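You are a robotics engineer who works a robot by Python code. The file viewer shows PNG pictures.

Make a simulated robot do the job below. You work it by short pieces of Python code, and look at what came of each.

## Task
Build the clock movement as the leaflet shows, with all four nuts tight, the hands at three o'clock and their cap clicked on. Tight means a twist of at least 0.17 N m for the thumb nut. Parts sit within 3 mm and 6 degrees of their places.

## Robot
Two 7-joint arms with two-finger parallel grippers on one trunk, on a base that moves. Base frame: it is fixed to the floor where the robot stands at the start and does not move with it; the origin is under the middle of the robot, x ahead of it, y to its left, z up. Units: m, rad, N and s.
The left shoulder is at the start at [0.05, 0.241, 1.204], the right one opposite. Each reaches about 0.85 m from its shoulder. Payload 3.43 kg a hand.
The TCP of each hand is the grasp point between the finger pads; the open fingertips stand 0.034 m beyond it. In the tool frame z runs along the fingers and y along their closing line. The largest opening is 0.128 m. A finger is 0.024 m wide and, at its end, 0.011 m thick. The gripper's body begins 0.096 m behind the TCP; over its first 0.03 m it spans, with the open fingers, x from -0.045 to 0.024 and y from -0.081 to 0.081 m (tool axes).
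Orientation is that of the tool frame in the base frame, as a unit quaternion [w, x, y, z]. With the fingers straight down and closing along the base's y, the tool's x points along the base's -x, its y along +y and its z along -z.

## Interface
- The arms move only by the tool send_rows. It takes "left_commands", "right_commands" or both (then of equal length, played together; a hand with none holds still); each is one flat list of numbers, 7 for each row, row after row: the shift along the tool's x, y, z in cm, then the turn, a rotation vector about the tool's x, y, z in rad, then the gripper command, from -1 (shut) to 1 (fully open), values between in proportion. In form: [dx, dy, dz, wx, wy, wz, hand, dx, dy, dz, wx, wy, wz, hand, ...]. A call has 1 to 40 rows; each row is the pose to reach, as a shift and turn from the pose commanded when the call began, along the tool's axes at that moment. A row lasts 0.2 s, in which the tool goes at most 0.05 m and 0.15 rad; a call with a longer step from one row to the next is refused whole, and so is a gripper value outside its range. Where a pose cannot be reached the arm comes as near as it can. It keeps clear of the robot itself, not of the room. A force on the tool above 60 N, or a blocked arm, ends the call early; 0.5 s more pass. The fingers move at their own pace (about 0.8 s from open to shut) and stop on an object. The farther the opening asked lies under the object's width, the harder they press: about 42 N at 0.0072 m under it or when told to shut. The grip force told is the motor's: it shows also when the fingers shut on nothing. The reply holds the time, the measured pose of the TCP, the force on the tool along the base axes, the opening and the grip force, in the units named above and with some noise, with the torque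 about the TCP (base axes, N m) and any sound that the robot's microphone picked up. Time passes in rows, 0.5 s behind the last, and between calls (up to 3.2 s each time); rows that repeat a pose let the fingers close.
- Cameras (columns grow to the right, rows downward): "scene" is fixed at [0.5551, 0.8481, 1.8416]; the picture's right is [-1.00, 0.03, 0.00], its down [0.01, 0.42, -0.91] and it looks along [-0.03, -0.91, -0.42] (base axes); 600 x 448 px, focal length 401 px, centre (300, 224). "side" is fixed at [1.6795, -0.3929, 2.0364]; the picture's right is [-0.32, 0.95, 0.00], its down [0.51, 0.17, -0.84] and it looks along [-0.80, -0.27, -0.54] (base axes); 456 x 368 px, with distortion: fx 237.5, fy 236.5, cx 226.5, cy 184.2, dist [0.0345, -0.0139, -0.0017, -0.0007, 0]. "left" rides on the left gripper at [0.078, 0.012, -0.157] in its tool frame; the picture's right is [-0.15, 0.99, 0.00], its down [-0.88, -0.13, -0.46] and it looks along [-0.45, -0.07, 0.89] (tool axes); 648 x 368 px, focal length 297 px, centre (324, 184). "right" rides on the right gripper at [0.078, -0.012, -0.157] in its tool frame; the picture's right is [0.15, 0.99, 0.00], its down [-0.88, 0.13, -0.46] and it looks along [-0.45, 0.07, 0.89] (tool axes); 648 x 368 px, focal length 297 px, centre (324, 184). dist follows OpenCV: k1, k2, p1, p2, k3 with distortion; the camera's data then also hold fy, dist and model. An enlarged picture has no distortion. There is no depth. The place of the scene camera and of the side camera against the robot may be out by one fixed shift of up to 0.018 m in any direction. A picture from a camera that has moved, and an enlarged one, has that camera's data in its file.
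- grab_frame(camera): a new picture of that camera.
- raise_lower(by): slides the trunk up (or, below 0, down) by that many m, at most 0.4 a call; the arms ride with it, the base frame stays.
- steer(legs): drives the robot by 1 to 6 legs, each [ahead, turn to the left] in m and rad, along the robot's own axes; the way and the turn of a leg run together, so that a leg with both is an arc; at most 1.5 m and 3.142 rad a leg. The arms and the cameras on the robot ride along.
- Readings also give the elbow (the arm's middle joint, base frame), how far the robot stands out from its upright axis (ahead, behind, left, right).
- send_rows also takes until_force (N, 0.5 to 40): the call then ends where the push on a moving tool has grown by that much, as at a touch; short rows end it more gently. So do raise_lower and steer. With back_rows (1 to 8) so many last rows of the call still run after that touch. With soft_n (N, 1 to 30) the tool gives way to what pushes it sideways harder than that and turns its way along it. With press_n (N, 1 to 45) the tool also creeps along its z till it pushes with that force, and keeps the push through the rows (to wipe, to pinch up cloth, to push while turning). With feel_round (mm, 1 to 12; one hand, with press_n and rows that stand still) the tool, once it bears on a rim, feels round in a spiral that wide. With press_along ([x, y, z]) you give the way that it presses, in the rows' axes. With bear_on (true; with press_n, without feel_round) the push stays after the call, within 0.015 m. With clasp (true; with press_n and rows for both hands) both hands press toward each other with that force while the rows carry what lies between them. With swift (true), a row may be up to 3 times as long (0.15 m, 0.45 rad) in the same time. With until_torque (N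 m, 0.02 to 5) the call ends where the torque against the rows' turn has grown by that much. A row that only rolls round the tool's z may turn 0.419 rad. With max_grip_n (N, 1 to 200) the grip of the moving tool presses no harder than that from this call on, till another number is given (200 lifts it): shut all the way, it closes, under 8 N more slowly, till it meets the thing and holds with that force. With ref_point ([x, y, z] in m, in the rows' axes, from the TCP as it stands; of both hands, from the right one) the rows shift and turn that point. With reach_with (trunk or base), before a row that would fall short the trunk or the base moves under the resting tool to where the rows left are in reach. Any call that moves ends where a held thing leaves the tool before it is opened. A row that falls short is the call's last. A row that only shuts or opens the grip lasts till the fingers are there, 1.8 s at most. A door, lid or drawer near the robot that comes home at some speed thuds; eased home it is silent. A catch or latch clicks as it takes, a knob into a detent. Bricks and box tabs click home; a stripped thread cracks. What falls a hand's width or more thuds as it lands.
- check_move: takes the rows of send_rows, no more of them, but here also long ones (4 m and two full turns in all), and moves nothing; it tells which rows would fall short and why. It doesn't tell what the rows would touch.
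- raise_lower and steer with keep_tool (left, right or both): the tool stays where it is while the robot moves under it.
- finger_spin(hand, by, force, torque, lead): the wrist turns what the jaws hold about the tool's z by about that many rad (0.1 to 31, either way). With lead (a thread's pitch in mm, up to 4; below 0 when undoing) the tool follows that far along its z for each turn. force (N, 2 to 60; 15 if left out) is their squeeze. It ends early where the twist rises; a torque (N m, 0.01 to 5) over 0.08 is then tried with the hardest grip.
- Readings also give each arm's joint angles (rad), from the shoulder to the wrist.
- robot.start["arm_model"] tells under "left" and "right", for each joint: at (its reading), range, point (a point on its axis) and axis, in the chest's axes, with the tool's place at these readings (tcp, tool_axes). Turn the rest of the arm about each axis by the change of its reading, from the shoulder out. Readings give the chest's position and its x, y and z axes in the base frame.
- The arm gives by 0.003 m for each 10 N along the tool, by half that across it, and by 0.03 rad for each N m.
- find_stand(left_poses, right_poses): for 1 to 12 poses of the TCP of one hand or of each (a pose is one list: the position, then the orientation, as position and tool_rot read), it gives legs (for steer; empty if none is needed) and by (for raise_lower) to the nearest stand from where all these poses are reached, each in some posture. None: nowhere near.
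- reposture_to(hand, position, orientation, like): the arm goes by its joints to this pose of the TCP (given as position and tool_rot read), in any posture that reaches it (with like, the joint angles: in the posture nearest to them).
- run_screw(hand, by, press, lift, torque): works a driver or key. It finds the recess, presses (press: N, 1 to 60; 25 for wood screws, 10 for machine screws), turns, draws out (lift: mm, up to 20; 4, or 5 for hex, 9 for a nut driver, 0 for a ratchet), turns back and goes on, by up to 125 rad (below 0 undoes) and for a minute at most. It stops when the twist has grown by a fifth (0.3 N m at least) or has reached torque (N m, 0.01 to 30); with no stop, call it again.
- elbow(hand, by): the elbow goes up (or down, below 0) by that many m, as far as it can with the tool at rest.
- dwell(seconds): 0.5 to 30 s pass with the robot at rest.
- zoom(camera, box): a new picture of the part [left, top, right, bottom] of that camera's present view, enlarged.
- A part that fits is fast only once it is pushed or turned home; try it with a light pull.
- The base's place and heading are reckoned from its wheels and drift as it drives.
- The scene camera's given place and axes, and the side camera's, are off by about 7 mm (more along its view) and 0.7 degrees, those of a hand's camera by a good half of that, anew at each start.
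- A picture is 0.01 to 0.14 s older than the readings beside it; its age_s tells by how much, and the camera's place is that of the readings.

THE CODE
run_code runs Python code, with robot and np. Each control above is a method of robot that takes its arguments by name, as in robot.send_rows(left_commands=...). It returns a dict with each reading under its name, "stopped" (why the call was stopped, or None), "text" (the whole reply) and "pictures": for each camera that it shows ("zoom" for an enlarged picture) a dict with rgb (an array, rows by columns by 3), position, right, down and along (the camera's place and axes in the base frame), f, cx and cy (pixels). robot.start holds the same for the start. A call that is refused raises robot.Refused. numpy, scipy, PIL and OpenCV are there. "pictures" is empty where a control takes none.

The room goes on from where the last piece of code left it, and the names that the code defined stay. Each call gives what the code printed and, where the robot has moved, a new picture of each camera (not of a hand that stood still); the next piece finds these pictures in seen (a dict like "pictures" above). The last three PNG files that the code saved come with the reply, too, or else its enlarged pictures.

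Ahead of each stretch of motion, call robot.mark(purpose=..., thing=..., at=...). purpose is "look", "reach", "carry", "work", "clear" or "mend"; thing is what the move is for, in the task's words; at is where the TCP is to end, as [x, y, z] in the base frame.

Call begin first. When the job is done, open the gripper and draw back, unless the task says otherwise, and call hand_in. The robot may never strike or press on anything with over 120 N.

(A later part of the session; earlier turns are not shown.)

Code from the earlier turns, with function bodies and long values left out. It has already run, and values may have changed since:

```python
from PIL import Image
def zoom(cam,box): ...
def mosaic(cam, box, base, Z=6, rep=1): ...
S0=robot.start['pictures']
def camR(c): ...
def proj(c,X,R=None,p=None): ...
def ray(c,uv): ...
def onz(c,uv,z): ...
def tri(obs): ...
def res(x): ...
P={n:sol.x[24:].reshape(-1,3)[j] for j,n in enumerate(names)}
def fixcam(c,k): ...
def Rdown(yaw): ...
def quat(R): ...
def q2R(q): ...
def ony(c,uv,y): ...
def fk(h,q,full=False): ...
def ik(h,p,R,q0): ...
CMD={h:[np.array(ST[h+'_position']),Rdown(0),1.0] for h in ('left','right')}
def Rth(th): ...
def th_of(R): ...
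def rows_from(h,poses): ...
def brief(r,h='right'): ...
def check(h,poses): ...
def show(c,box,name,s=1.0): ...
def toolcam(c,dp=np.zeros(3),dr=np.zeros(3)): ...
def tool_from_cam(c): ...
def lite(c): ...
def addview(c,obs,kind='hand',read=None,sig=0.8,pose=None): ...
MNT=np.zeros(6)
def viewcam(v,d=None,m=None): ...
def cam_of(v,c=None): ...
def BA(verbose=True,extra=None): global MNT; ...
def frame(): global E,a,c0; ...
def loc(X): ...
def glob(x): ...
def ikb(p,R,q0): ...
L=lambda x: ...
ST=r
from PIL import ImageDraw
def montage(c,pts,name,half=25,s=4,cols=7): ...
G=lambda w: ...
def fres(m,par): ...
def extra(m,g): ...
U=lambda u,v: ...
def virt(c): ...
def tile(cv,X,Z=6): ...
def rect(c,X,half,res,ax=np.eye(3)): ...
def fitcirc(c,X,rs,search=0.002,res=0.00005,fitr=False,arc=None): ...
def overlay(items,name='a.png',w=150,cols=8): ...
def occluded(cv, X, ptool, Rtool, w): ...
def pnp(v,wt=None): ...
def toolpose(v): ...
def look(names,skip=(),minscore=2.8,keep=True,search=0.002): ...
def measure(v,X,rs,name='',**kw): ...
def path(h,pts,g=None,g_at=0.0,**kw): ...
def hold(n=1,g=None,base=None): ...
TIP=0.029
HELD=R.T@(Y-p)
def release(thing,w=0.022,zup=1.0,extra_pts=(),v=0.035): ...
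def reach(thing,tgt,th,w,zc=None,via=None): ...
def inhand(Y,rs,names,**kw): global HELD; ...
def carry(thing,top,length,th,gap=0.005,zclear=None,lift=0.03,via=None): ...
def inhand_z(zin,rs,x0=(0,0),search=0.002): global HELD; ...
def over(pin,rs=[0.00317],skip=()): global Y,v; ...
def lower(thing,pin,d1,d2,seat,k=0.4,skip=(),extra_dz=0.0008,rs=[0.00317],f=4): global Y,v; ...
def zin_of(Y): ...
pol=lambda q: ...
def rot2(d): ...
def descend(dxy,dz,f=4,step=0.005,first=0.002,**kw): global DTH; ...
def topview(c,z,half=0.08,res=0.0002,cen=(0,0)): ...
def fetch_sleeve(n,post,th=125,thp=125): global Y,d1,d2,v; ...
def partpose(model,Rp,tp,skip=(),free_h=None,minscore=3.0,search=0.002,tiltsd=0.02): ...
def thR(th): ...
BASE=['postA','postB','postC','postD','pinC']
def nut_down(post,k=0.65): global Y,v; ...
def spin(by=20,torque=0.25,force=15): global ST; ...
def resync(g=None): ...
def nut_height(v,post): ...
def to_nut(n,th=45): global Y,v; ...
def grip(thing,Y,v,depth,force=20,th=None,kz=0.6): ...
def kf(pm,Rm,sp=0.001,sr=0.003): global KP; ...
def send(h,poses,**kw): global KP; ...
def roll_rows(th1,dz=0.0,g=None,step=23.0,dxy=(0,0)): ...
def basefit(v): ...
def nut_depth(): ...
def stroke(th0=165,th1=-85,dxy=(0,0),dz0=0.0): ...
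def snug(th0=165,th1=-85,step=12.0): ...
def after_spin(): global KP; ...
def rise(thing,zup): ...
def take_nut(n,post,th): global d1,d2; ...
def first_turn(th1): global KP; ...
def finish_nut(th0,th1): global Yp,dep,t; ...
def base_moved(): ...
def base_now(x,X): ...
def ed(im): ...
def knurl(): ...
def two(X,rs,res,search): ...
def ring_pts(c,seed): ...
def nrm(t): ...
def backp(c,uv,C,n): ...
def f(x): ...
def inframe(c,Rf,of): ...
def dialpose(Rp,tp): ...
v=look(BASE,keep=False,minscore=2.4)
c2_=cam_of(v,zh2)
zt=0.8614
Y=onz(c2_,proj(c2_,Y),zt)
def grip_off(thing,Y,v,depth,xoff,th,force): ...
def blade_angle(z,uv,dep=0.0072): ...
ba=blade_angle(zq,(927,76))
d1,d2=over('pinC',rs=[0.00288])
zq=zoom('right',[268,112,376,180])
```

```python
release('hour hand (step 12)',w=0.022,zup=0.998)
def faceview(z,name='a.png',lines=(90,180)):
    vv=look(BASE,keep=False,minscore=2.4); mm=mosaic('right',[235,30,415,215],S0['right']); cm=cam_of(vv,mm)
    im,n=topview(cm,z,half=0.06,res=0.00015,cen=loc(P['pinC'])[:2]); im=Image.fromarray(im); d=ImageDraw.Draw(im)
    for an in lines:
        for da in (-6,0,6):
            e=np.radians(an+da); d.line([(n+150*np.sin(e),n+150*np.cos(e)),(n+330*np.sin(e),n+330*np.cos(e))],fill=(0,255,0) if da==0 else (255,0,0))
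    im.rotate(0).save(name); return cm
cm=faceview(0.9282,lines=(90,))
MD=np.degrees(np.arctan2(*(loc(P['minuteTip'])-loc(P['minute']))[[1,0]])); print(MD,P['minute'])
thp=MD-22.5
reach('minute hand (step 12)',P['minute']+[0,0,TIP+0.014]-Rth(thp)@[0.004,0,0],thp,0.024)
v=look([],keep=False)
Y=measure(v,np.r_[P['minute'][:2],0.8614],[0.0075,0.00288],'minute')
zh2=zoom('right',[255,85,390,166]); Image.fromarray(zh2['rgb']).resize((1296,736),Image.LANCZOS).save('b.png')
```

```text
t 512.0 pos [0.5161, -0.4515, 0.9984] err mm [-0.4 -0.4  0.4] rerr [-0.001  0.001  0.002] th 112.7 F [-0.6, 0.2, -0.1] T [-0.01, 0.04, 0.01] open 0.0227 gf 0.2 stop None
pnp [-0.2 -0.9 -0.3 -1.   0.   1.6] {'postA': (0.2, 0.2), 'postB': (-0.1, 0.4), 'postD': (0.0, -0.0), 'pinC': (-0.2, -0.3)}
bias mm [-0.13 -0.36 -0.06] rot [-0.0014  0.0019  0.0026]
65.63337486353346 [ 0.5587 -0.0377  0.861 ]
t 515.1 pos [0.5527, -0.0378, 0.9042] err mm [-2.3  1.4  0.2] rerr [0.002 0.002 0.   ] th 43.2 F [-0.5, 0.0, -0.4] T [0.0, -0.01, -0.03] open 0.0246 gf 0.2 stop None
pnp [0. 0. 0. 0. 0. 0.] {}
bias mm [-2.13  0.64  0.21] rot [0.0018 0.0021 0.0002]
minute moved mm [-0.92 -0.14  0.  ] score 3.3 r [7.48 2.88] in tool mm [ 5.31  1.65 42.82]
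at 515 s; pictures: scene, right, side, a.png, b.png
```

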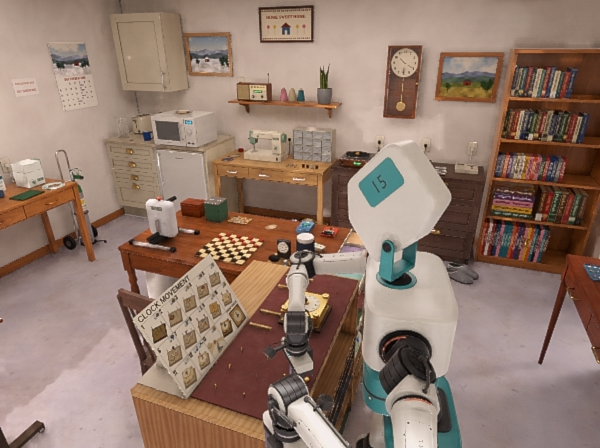

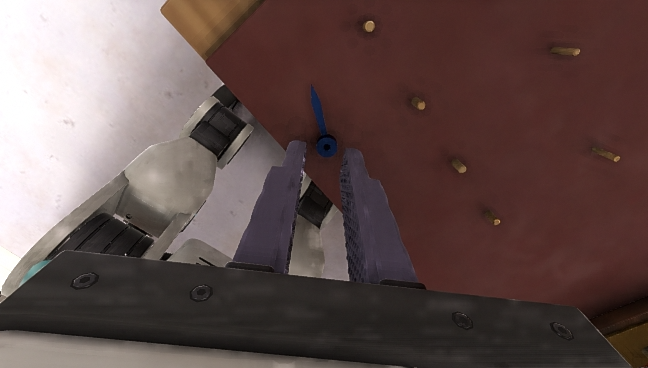

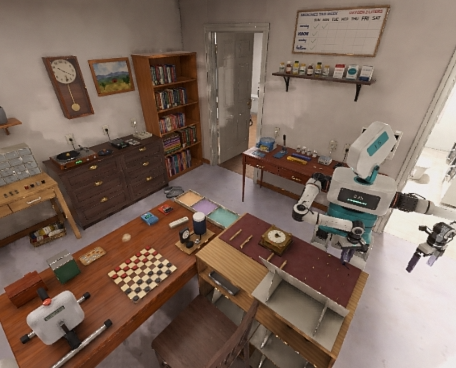

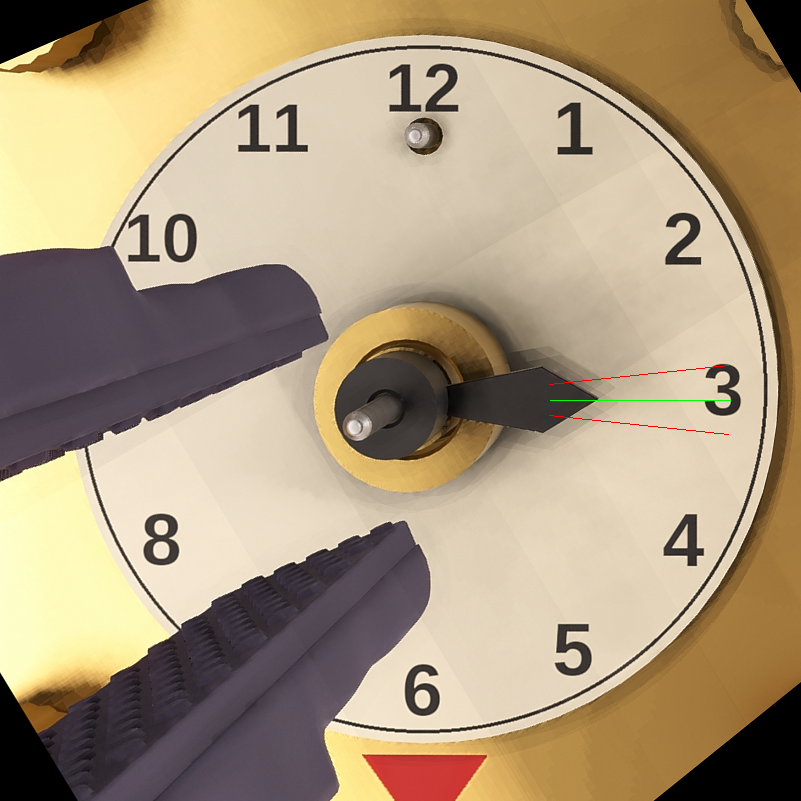

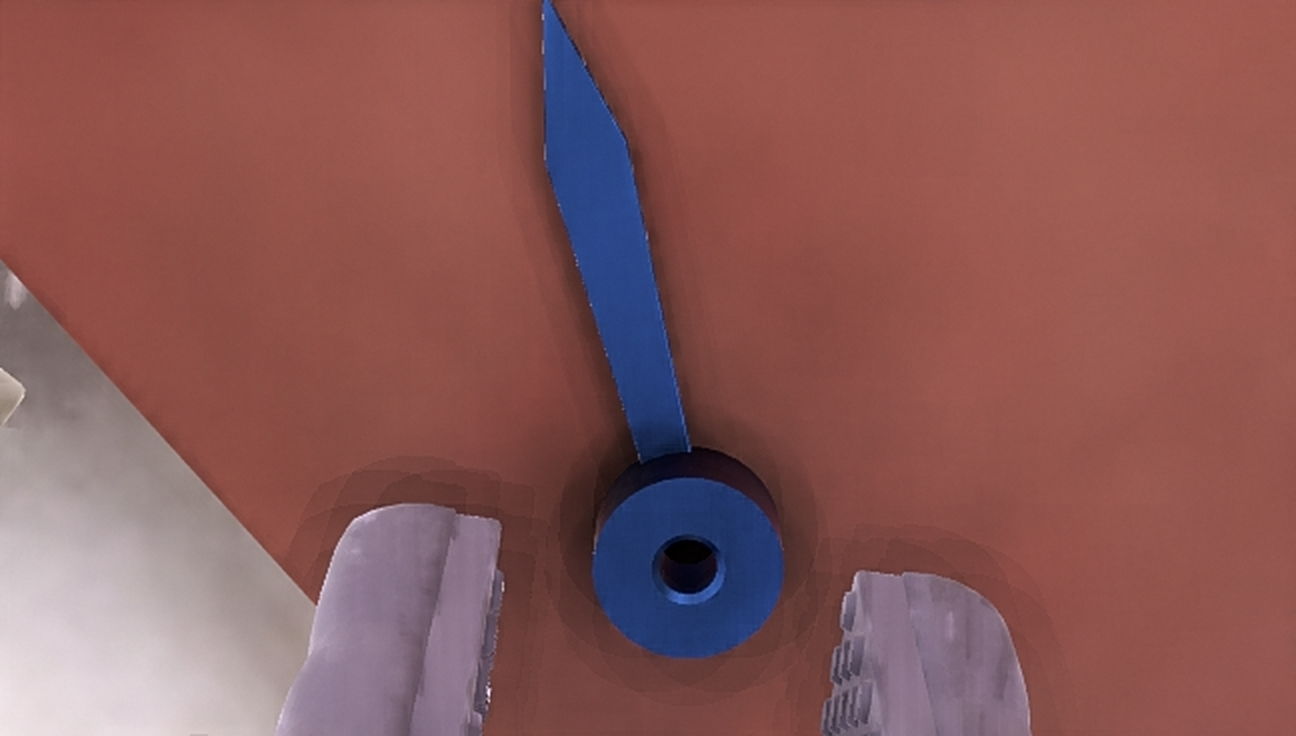

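```python
c2_=cam_of(v,zh2)
q=np.array([loc(onz(c2_,U(*uv),Y[2]-0.0072))[:2]-loc(Y)[:2] for uv in [(546,162),(628,143),(547,0)]])*1e3; print(pol(q))
MD=np.degrees(np.arctan2(*(q[0]+q[1])[::-1])); print(MD)
grip_off('minute hand (step 12)',Y,v,0.006,0.004,MD-22.5,15)
it,s=inhand_z(zin_of(Y),[0.00288],x0=(0.004,0))
assert 0.012<ST['right_opening']<0.0155 and s>1.8
i0=zoom('right',[255,90,390,180])['rgb']
carry('minute hand (step 12)',P['pinC'],0.008,157.5,gap=0.004,lift=0.05)
d1,d2=over('pinC',rs=[0.00288])
zq=zoom('right',[255,90,390,180]); Image.fromarray(zq['rgb']).resize((1296,736),Image.LANCZOS).save('b.png'); Image.fromarray(i0).save('c.png')
```

```text
[[31.8 71.4]
 [31.6 59.9]
 [42.9 65.6]]
65.6290665823435
t 517.5 pos [0.5552, -0.0405, 0.8843] err mm [-0.2 -0.8 -0. ] rerr [0.003 0.005 0.001] th 43.2 F [0.1, -0.7, -0.1] T [-0.03, 0.03, 0.02] open 0.0136 gf 12.3 stop None
z [0.8848 0.8843 0.8847]
held [ 3.8985 -0.0995 23.1837] 2.5 [2.8923]
t 523.3 pos [0.5189, -0.4516, 0.9854] err mm [-0.2 -1.3  0.3] rerr [-0.004  0.006  0.001] th 157.6 F [0.0, -1.0, -0.9] T [-0.01, -0.01, 0.0] open 0.0136 gf 12.3 stop None
held [ 3.9235 -0.1126 23.1837] 3.1 [2.8731]
pnp [-0.  -0.3 -0.  -0.4 -0.1  2.7] {'postA': (0.0, 0.3), 'postB': (-0.4, -0.1), 'postD': (0.4, -0.1)}
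bias mm [ 0.09 -1.2   0.34] rot [-0.0044  0.004   0.0032]
to pin mm: seen [  0.04   1.42 -12.4 ] by command [  0.03   0.11 -12.06]
at 523 s; pictures: scene, right, side, a.png, b.png, c.png
```

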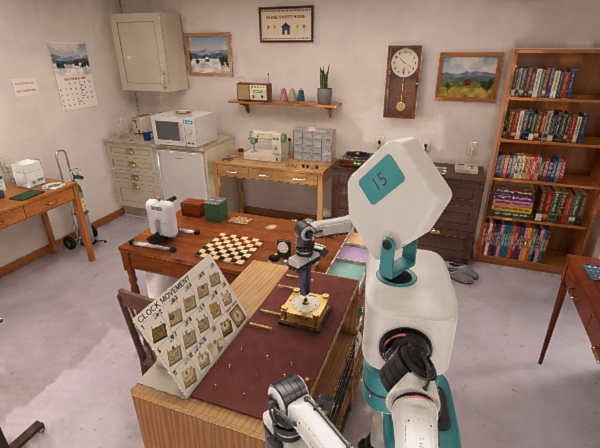

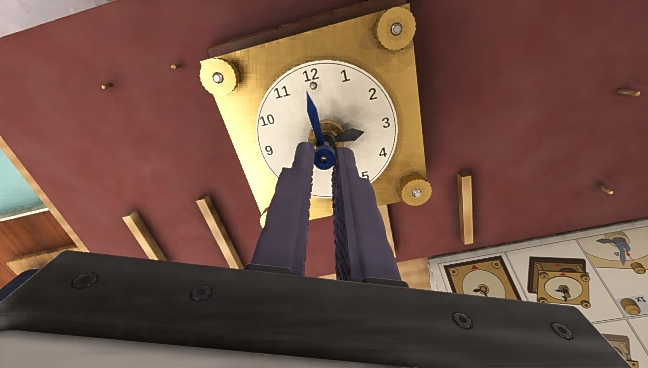

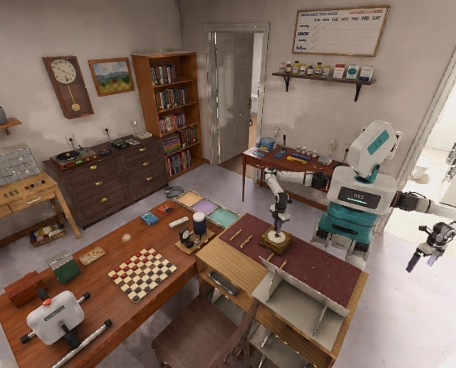

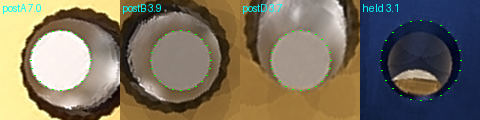

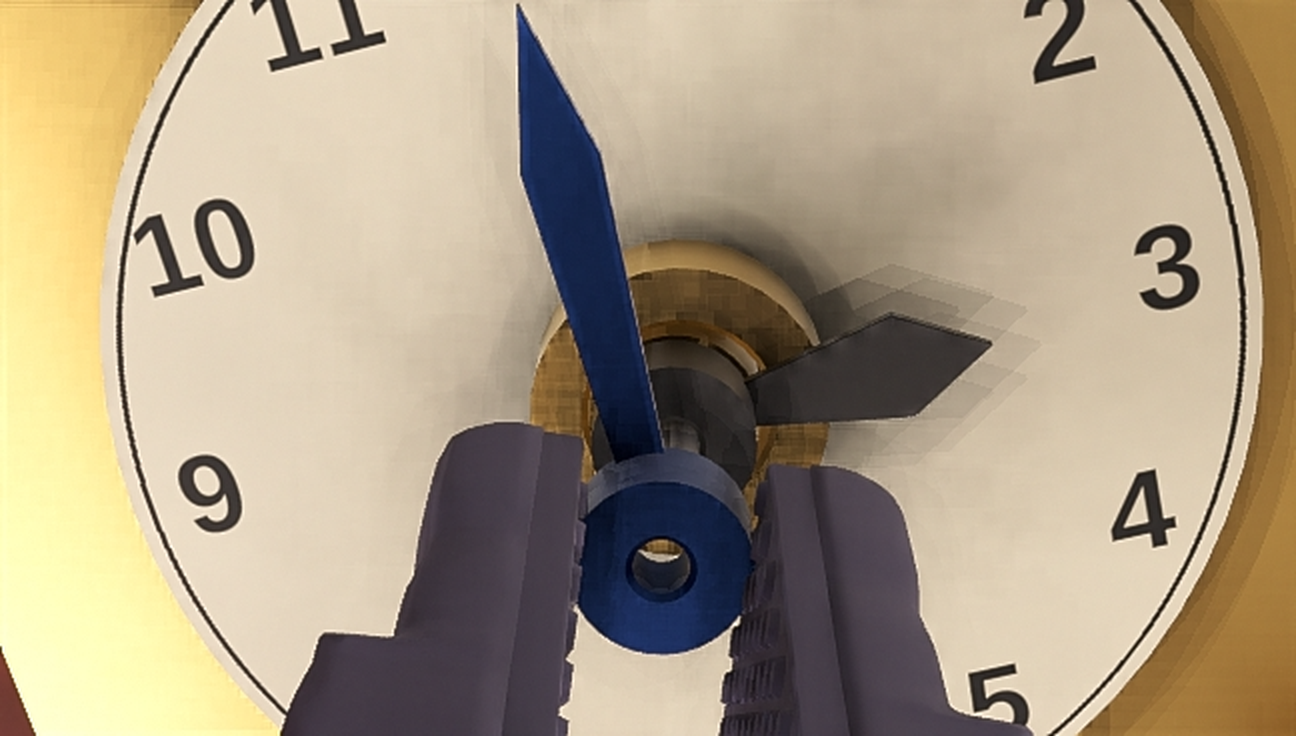

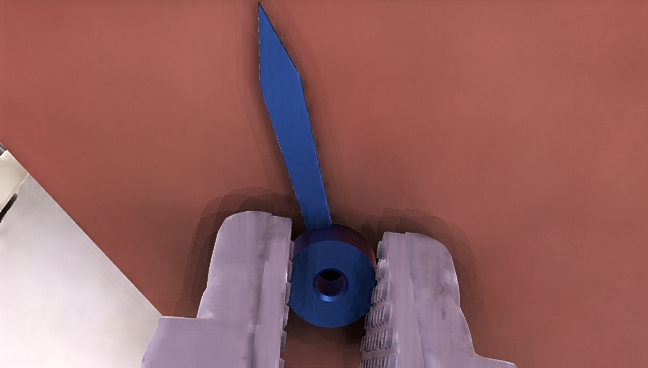

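```python
ba=blade_angle(zq,(520,10)); p,R=toolpose(v); cur=th_of(R)-ba; print('points to',cur,ST['chest position'],ST['left_position'])
DTH=float(np.clip(180-cur,-2,2))
r=lower('minute hand (step 12)','pinC',d1,d2,0.943,k=0.7,extra_dz=0.0004,f=3)
zq=zoom('right',[255,90,390,180]); Image.fromarray(zq['rgb']).resize((1296,736),Image.LANCZOS).save('c.png')
```

```text
blade in tool -22.35 length 43.3
points to 180.04089136476034 [0.2285, -0.0075, 1.2097] [0.5692, 0.2939, 1.0002]
t 524.5 pos [0.5186, -0.4498, 0.9809] err mm [-0.5 -0.4 15.5] rerr [-0.005  0.004  0.002] th 157.6 F [0.0, 0.4, 0.1] T [0.03, -0.01, 0.0] open 0.0136 gf 12.2 stop stopped in row 4 (right hand): the force on the tool changed by as much as was asked; the commanded pose now lies on the row's line, as far along as the tool got
clock: 524.5
left_position: [0.5692, 0.2939, 1.0002]
left_tool_rot: [0.0, -0.301, 0.954, 0.0]
left_force: [1.1, -0.5, -0.9]
left_ft_torque: [-0.02, 0.01, 0.02]
left_opening: 0.1278
left_grasp_force: 0.1
left_joint angles: [2.033, 1.644, -1.902, 2.398, 1.644, -1.679, 1.564]
left_elbow: [0.3796, 0.5248, 1.2056]
right_position: [0.5186, -0.4498, 0.9809]
right_tool_rot: [-0.001, 0.373, 0.928, -0.003]

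pnp [ 0.2  0.2 -0.5 -0.1 -0.1  1.3] {'postA': (0.2, 0.1), 'postB': (-0.2, 0.0), 'postD': (0.2, -0.3)}
bias mm [ 0.03 -0.19 -0.16] rot [-0.0047  0.0029  0.0038]
over seat mm 14.55 off pin [-0.03  0.61]
at 525 s; pictures: scene, right, side, b.png, c.png
```

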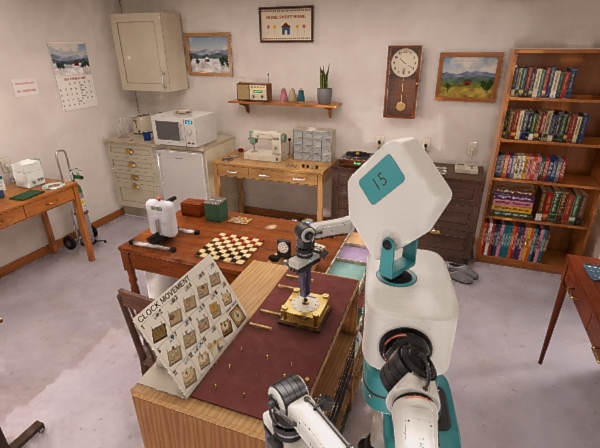

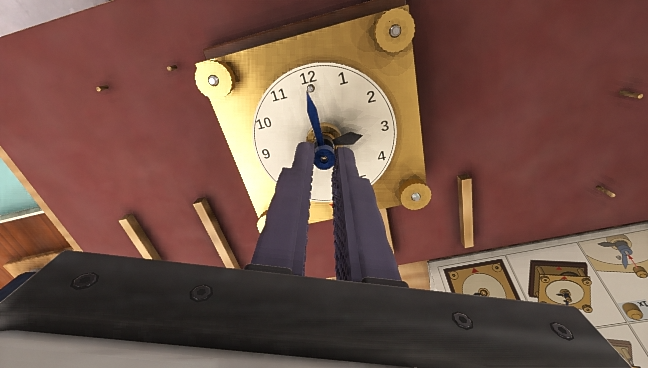

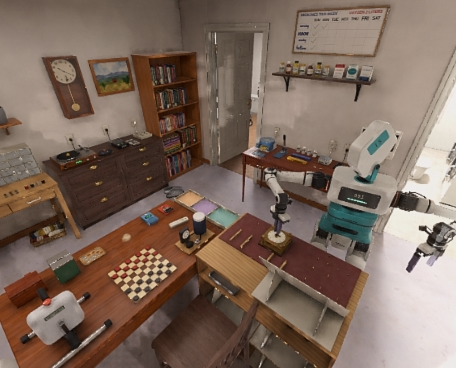

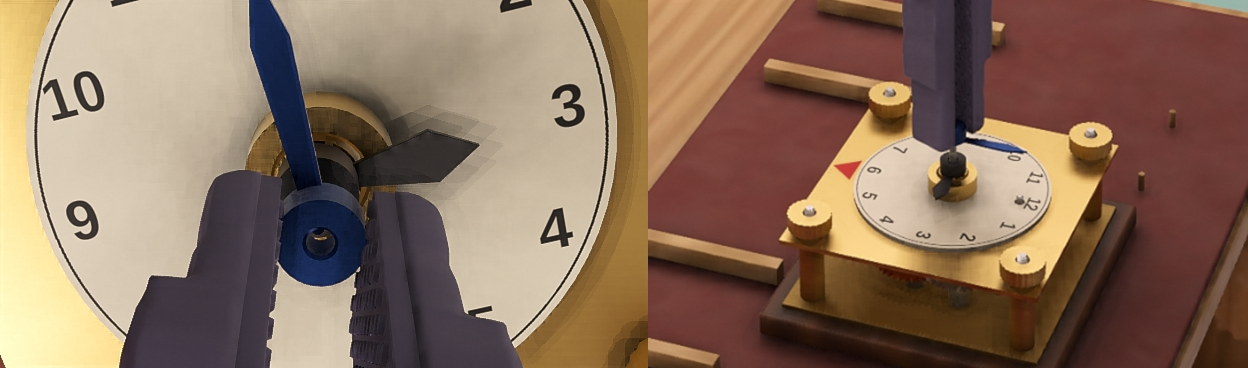

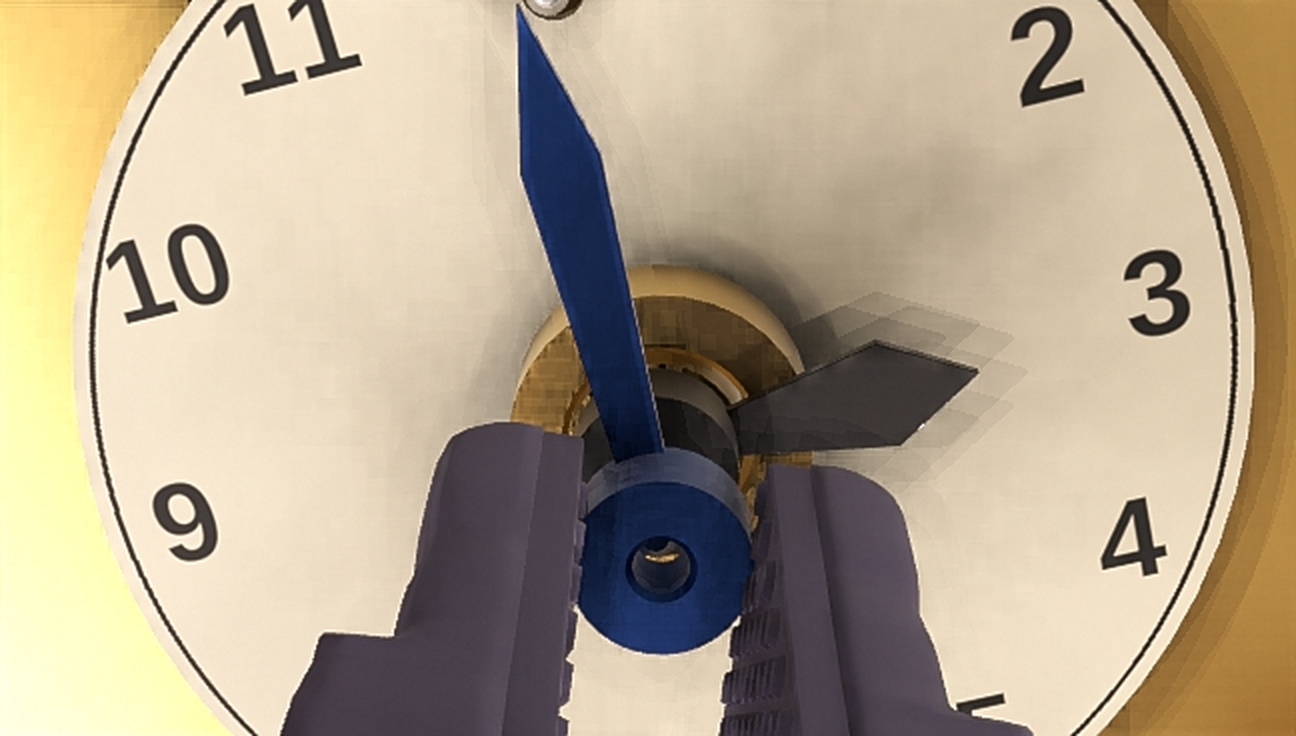

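```python
d=P['pinC']-Y
dz=Y[2]-0.943+0.0004
robot.mark(purpose='carry',thing='minute hand (step 12)',at=L(CMD['right'][0]-[0,0,dz]))
p0,R0,g0=CMD['right']; p1=p0+np.r_[d[:2]*0.9,0]
ps=[(p1,R0,g0)]+[(p1-[0,0,z],R0,g0) for z in (0.001,0.003,0.007,0.011,dz)]
r=send('right',ps,until_force=4)
if r['stopped']: CMD['right'][0]=np.r_[p1[:2],r['right_position'][2]]
it,s=inhand_z(HELD[2],[0.00288],HELD[:2])
v=look(BASE,skip=['pinC'],keep=False,minscore=2.4); p,R=toolpose(v); Y=p+R@HELD; print('over seat',(Y[2]-0.943)*1e3,(Y-P['pinC'])*1e3)
zq=zoom('right',[255,90,390,180]); Image.fromarray(np.hstack([zq['rgb'],zoom('scene',[285,280,335,317])['rgb'][40:408]])).save('c.png')
```

```text
t 526.1 pos [0.5187, -0.4494, 0.9671] err mm [-0.4  0.5  1.2] rerr [-0.006  0.004  0.004] th 157.7 F [-1.2, -1.8, 0.1] T [-0.05, 0.07, 0.04] open 0.0136 gf 12.0 stop None
held [ 2.1681 -0.2602 23.1837] 1.5 [2.9063]
pnp [ 0.3 -0.4 -0.9 -0.4 -0.2  0.5] {'postA': (0.3, 0.1), 'postB': (-0.2, 0.1), 'postD': (-0.1, -0.2)}
bias mm [ 0.21  0.13 -0.25] rot [-0.0064  0.0031  0.0033]
over seat 0.3013132099178861 [ 1.2898 -0.9337 -6.6631]
at 526 s; pictures: scene, right, side, c.png
```

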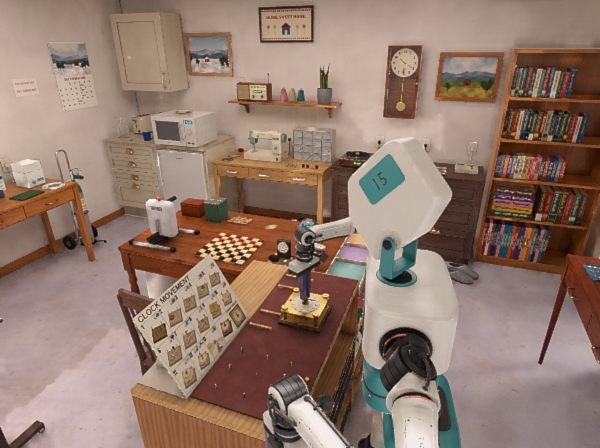

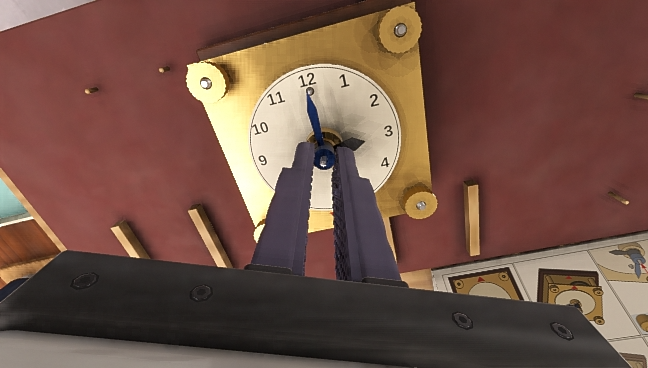

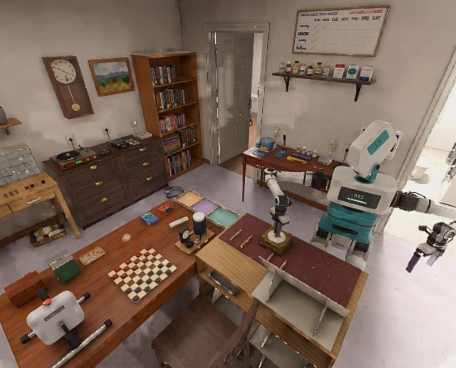

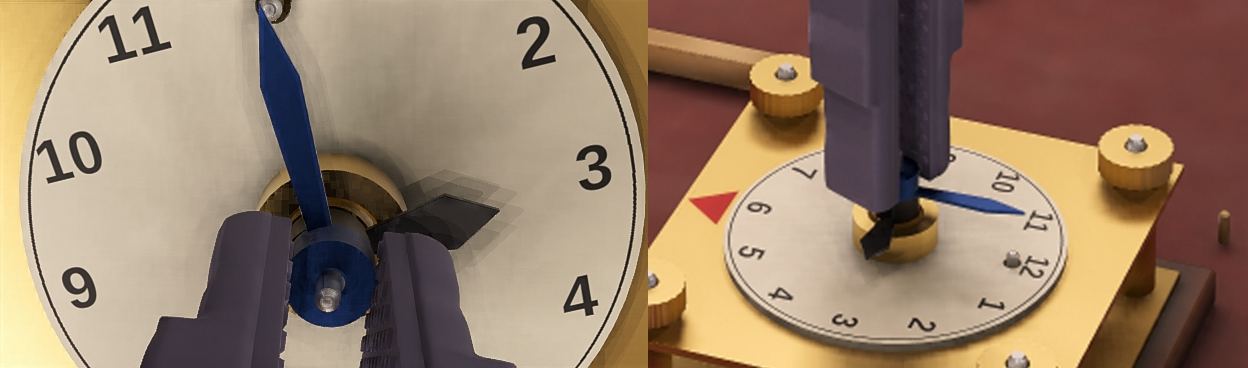

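```python
release('minute hand (step 12)',w=0.022,zup=0.998)
cm=faceview(0.936,lines=(180,))
print(P['cap'])
reach('cap (step 13)',P['cap']+[0,0,TIP+0.014],112.5,0.024)
v=look([],keep=False)
Y=measure(v,P['cap'],[0.0037],'cap',fitr=True)
zh2=zoom('right',[270,120,378,181]); Image.fromarray(zh2['rgb']).resize((1296,736),Image.LANCZOS).save('b.png')
```

```text
t 527.6 pos [0.5214, -0.4485, 0.9965] err mm [ 2.3  1.4 -1.5] rerr [0.004 0.002 0.002] th 157.6 F [0.4, 0.2, 0.5] T [0.01, -0.02, -0.01] open 0.0222 gf 0.0 stop None
pnp [-0.5 -0.4  0.9 -0.2 -0.   1.3] {'postA': (-0.4, 0.1), 'postB': (-0.2, -0.2), 'postD': (0.5, 0.5), 'pinC': (0.0, -0.1)}
bias mm [1.57 1.12 0.38] rot [0.0029 0.0026 0.003 ]
[ 0.5232 -0.1138  0.8644]
t 530.5 pos [0.5236, -0.115, 0.9074] err mm [ 0.4 -1.2  0. ] rerr [0.003 0.    0.   ] th 112.5 F [-0.6, -0.5, -0.1] T [0.01, 0.01, 0.0] open 0.0243 gf 0.0 stop None
pnp [0. 0. 0. 0. 0. 0.] {}
bias mm [ 0.57 -1.42  0.55] rot [ 0.0029  0.0001 -0.0012]
cap moved mm [ 0.4  -1.31  0.  ] score 4.7 r [4.01] in tool mm [ 0.09 -0.21 43.53]
at 531 s; pictures: scene, right, side, a.png, b.png
```

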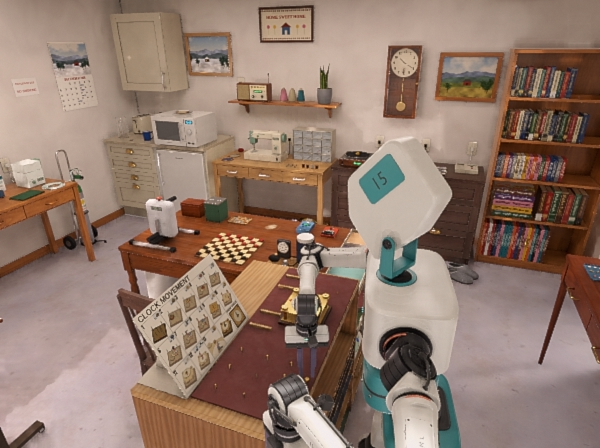

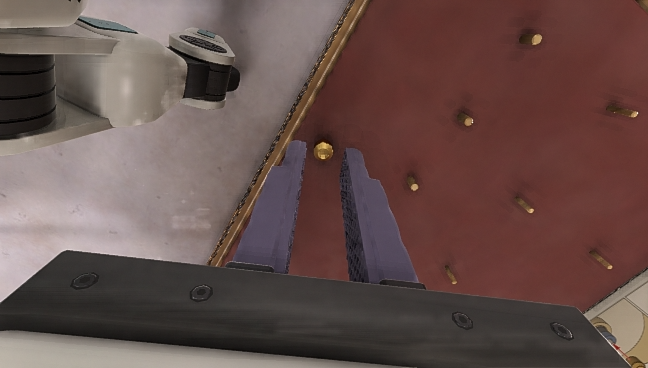

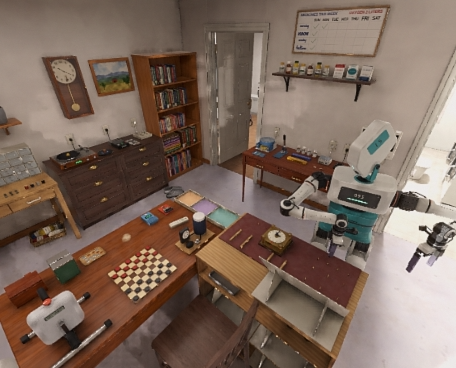

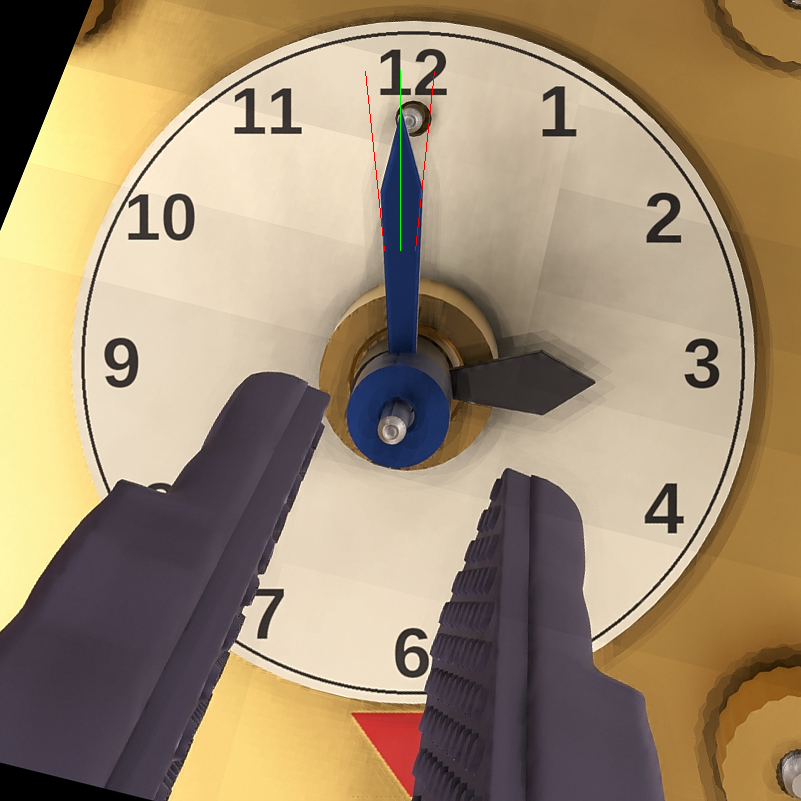

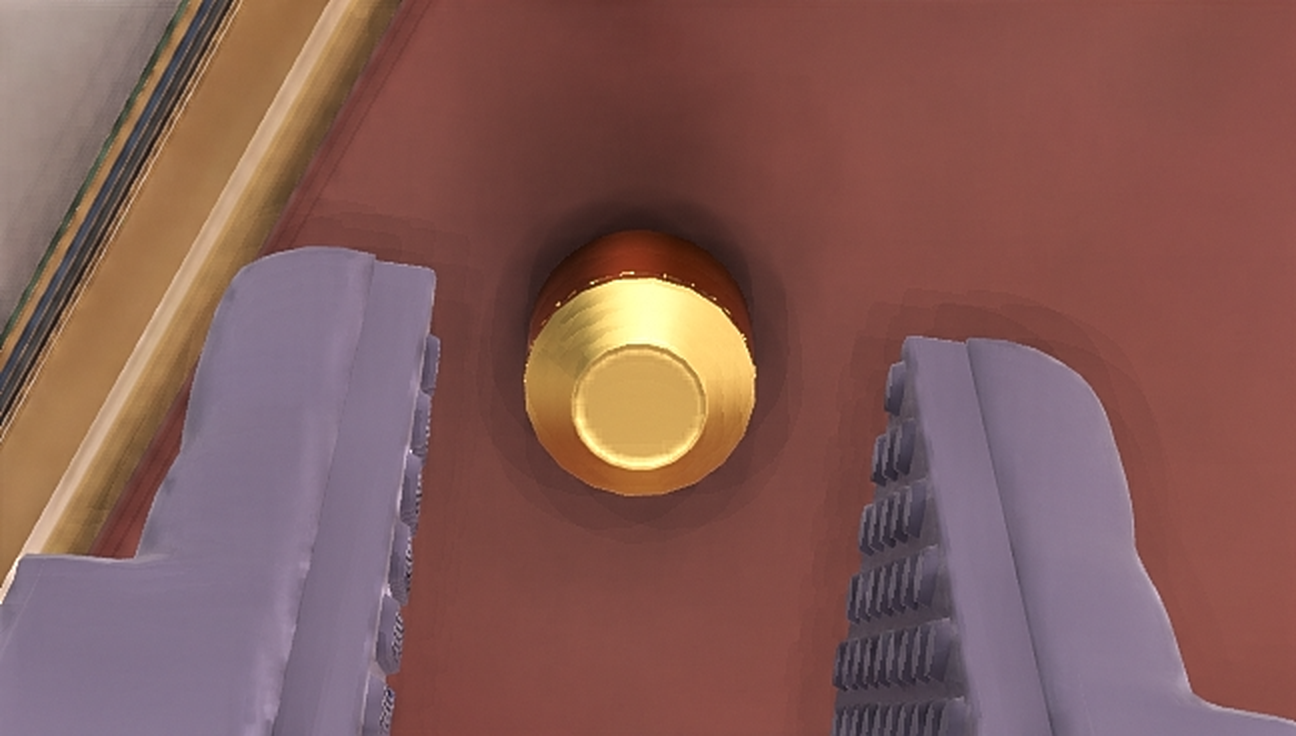

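```python
c2_=cam_of(v,zh2); MAT=0.8535
def h_for(uv,r,cen):
    zs=np.linspace(cen[2]-0.016,cen[2],161); rr=[np.linalg.norm((onz(c2_,U(*uv),z)-cen)[:2]) for z in zs]; return cen[2]-zs[np.argmin(np.abs(np.array(rr)-r))]
Ys,s,rr=fitcirc(c2_,Y-[0,0,0.003],[0.007],search=0.001); print('shoulder',(Ys-Y)*1e3,rr)
print('shoulder depth',h_for((640,278),rr[0],Y),'height',h_for((640,230),rr[0],Y))
CH=float(np.clip(h_for((640,230),rr[0],Y),0.010,0.013)); zt=0.5*(MAT+CH+Y[2]); Y=onz(c2_,proj(c2_,Y),zt); print(CH,Y)
grip_off('cap (step 13)',Y,v,zt-MAT-0.0027,0.0,112.5,42)
it,s=inhand_z(zin_of(Y),[0.004]); i0=it[1]['rgb']
assert 0.011<ST['right_opening']<0.0145 and s>2
carry('cap (step 13)',P['pinC'],CH,112.5,gap=0.004,lift=0.05)
d1,d2=over('pinC',rs=[0.004]); print(ST['right_opening'])
Image.fromarray(np.hstack([i0,zoom('right',[270,125,378,186])['rgb']])).save('b.png')
Image.fromarray(zoom('scene',[285,275,335,312])['rgb']).save('c.png')
```

```text
shoulder [-0.004   0.0713 -3.    ] [0.007]
shoulder depth 0.0031999999999999806 height 0.012299999999999978
0.012299999999999978 [ 0.5236 -0.1149  0.8651]
t 532.4 pos [0.5244, -0.114, 0.8844] err mm [ 1.1 -0.  -0.6] rerr [0.003 0.    0.   ] th 112.5 F [1.0, 0.0, -0.2] T [0.03, 0.0, 0.0] open 0.0122 gf 42.3 stop None
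z [0.8849 0.8844 0.8852]
held [-0.2547 -0.0897 19.7601] 4.4 [3.9958]
t 536.1 pos [0.5153, -0.4469, 0.9855] err mm [-1.   0.5 -0.5] rerr [-0.001  0.001  0.003] th 112.7 F [0.5, -0.2, -0.8] T [-0.01, 0.0, 0.0] open 0.0122 gf 42.5 stop None
held [-0.2028 -0.059  19.7601] 4.6 [3.9652]
pnp [ 0.5 -0.6 -0.3 -0.3 -0.5  0.2] {'postA': (0.2, -0.1), 'postB': (-0.0, 0.2)}
bias mm [-0.11 -0.47  0.36] rot [-0.0021  0.0006  0.0017]
to pin mm: seen [  0.16   0.42 -16.52] by command [  0.04  -0.09 -16.17]
0.0122
at 536 s; pictures: scene, right, side, a.png, b.png, c.png
```

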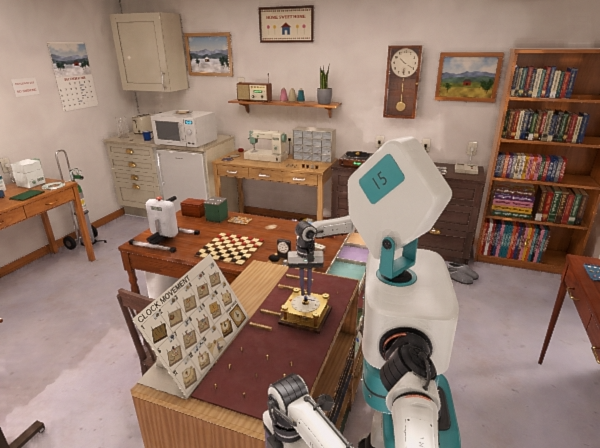

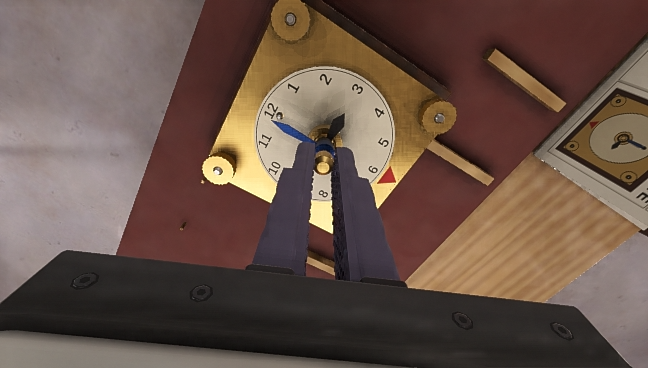

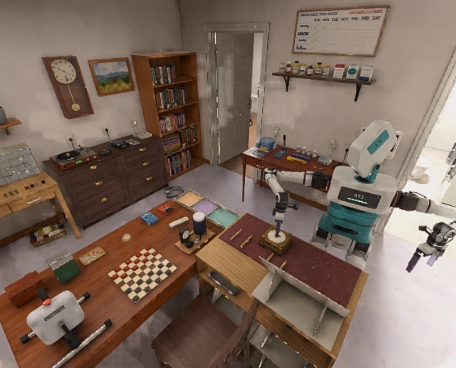

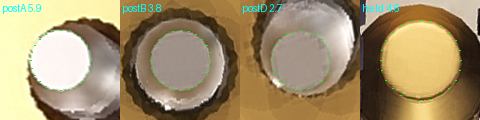

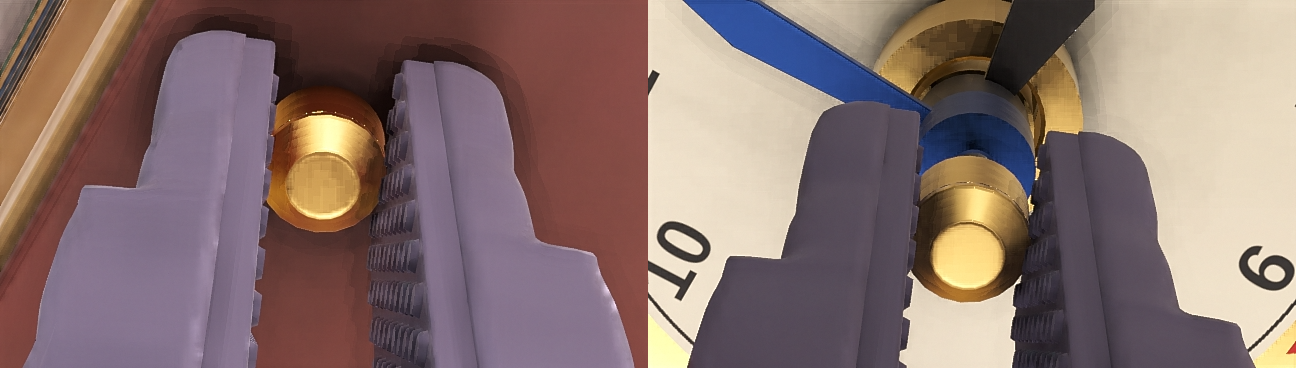

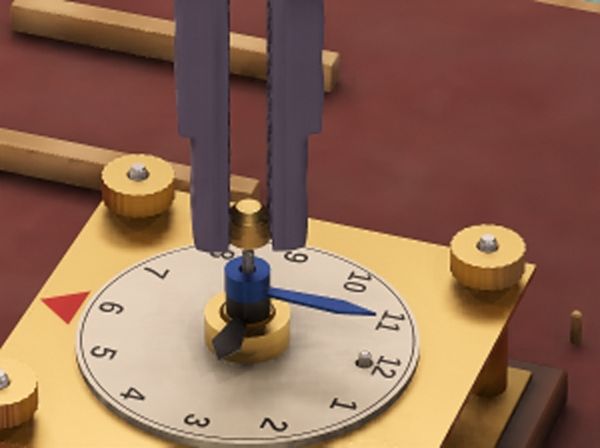

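```python
CSEAT=0.943+0.012
dz=Y[2]-CSEAT+0.0003
robot.mark(purpose='carry',thing='cap (step 13)',at=L(CMD['right'][0]-[0,0,dz]))
DTH=0
r=descend(0.45*d1+0.55*d2,dz,f=4,step=0.002)
def extras(r): print([l for l in r['text'].split('\n') if not l.startswith(('left_','right_','chest','trunk','robot','stands','clock','right joints'))])
extras(r)
it,s=inhand_z(HELD[2],[0.004],HELD[:2])
v=look(BASE,skip=['pinC'],keep=False,minscore=2.4); p,R=toolpose(v); Y=p+R@HELD; print('over seat',(Y[2]-CSEAT)*1e3,(Y-P['pinC'])*1e3)
Image.fromarray(np.hstack([zoom('right',[270,125,378,186])['rgb'],zoom('scene',[290,283,325,309])['rgb'][40:408]])).save('b.png')
```

```text
t 537.7 pos [0.5161, -0.4459, 0.9811] err mm [-0.2  1.3  7. ] rerr [-0.001  0.001  0.003] th 112.7 F [-0.3, -1.1, -0.2] T [0.01, 0.04, 0.01] open 0.0122 gf 41.9 stop stopped in row 5 (right hand): the force on the tool changed by as much as was asked; the commanded pose now lies on the row's line, as far along as the tool got
clock: 537.7
left_position: [0.5691, 0.2939, 1.0002]
left_tool_rot: [0.0, -0.301, 0.954, 0.0]
left_force: [0.3, -0.5, 0.3]
left_ft_torque: [-0.01, 0.01, 0.03]
left_opening: 0.1278
left_grasp_force: 0.1
left_joint angles: [2.03, 1.646, -1.906, 2.4, 1.639, -1.676, 1.564]
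left_elbow: [0.3828, 0.5259, 1.2029]
right_position: [0.5161, -0.4459, 0.9811]
right_tool_rot: [0.0, 0.699, 0.715, -0.001]
right_f
["stopped in row 5 (right hand): the force on the tool changed by as much as was asked; the commanded pose now lies on the row's line, as far along as the tool got"]
held [-0.202  -0.0529 19.7601] 4.6 [3.9644]
pnp [-0.1 -1.1 -0.3 -0.7  0.2  0.4] {'postA': (0.1, 0.0), 'postB': (0.0, 0.2), 'postD': (-0.2, -0.0)}
bias mm [ 0.6  -0.13 -1.  ] rot [-0.0018  0.0015  0.0022]
over seat 5.34542963589324 [ 0.6344  0.0679 10.381 ]
at 538 s; pictures: scene, right, side, b.png
```

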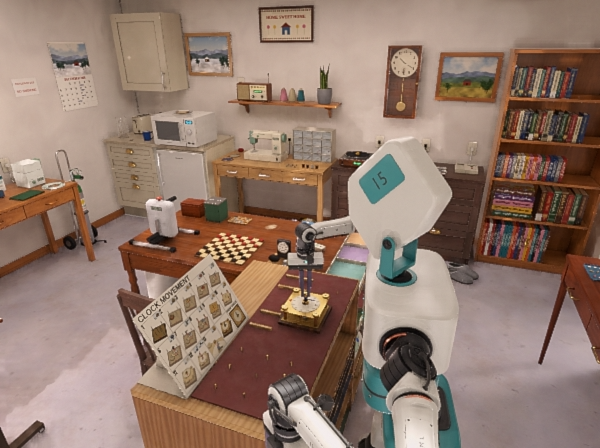

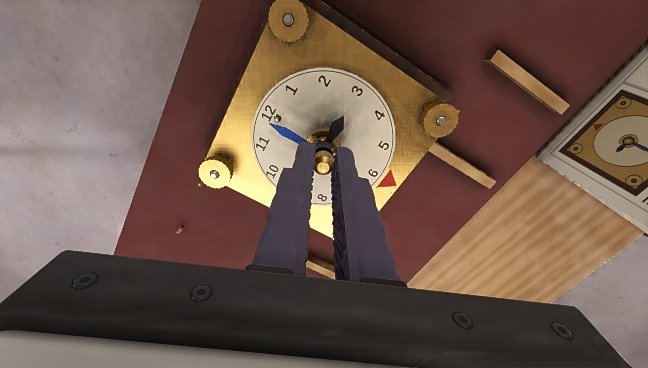

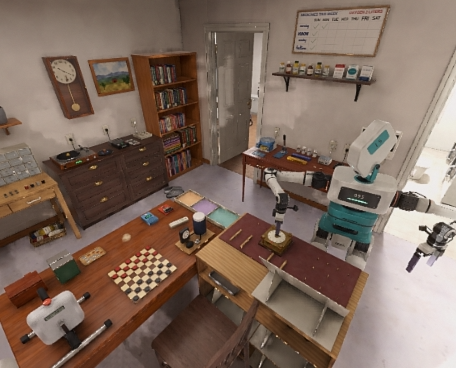

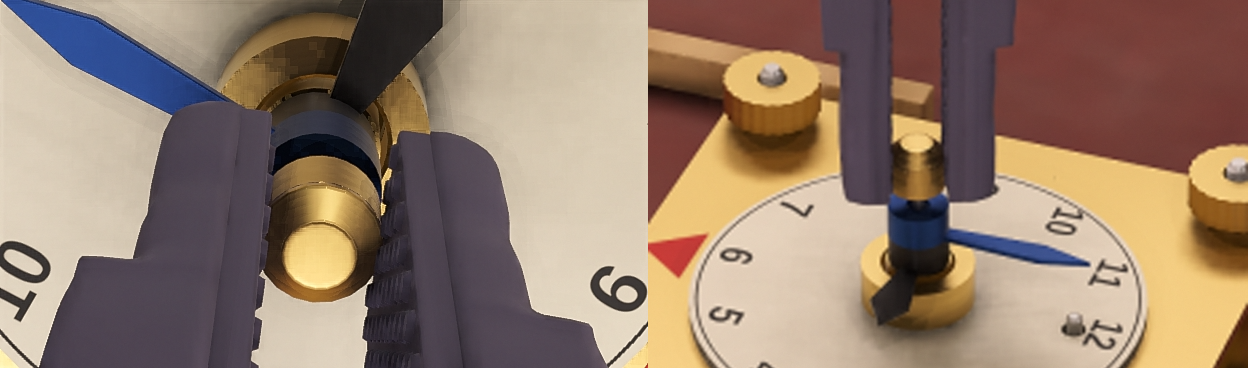

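```python
print(CMD['right'])
print(HELD, CSEAT, P['pinC'], DTH)
zoom('right',[270,125,378,186]); zoom('scene',[290,283,325,309])
```

```text
[array([ 0.5163, -0.4472,  0.9811]), array([[-0.0198,  0.9998, -0.0001],
       [ 0.9998,  0.0198, -0.    ],
       [-0.    , -0.0001, -1.    ]]), -1]
[-0.0002 -0.0001  0.0198] 0.955 [ 0.5162 -0.4476  0.95  ] 0
at 538 s; pictures: 1161_zoom.png, 1162_zoom.png
```

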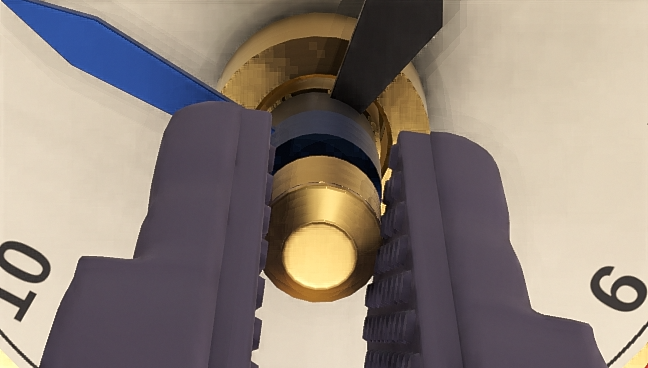

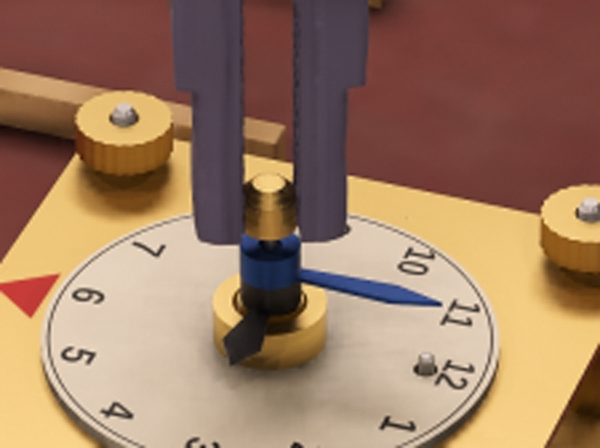

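```python
p0=CMD['right'][0].copy()
robot.mark(purpose='work',thing='cap (step 13): press on till it clicks',at=L(p0+[-0.0005,0,-0.006]))
r=descend([-0.0005,-0.00005],0.011,f=16,step=0.0015,first=0.0005)
extras(r); print(r['right_position'],r['right_force'],r['right_opening'] if 'right_opening' in r else '')
v=look(BASE,skip=['pinC'],keep=False,minscore=2.4); print(toolpose(v))
zoom('right',[270,125,378,186]); zoom('scene',[290,283,325,309])
```

```text
t 539.5 pos [0.5159, -0.4469, 0.9757] err mm [0.1 0.4 5.6] rerr [-0.003 -0.006  0.003] th 112.7 F [0.1, 0.4, 13.0] T [-0.01, 0.02, 0.02] open 0.0122 gf 41.5 stop None
['heard: snap']
[0.5159, -0.4469, 0.9757] [0.1, 0.4, 13.0] 0.0122
pnp [-0.1 -0.1 -0.8 -0.3  0.6  1. ] {'postA': (0.2, 0.1), 'postB': (0.1, 0.1), 'postD': (-0.4, -0.3)}
bias mm [ 0.33 -0.25  4.78] rot [-0.0037 -0.0046  0.0021]
(array([ 0.5161, -0.4475,  0.9749]), array([[-0.0219,  0.9998,  0.0046],
       [ 0.9998,  0.0219, -0.0038],
       [-0.0039,  0.0045, -1.    ]]))
at 540 s; pictures: scene, right, side, 1167_zoom.png, 1168_zoom.png, 1169_zoom.png
```

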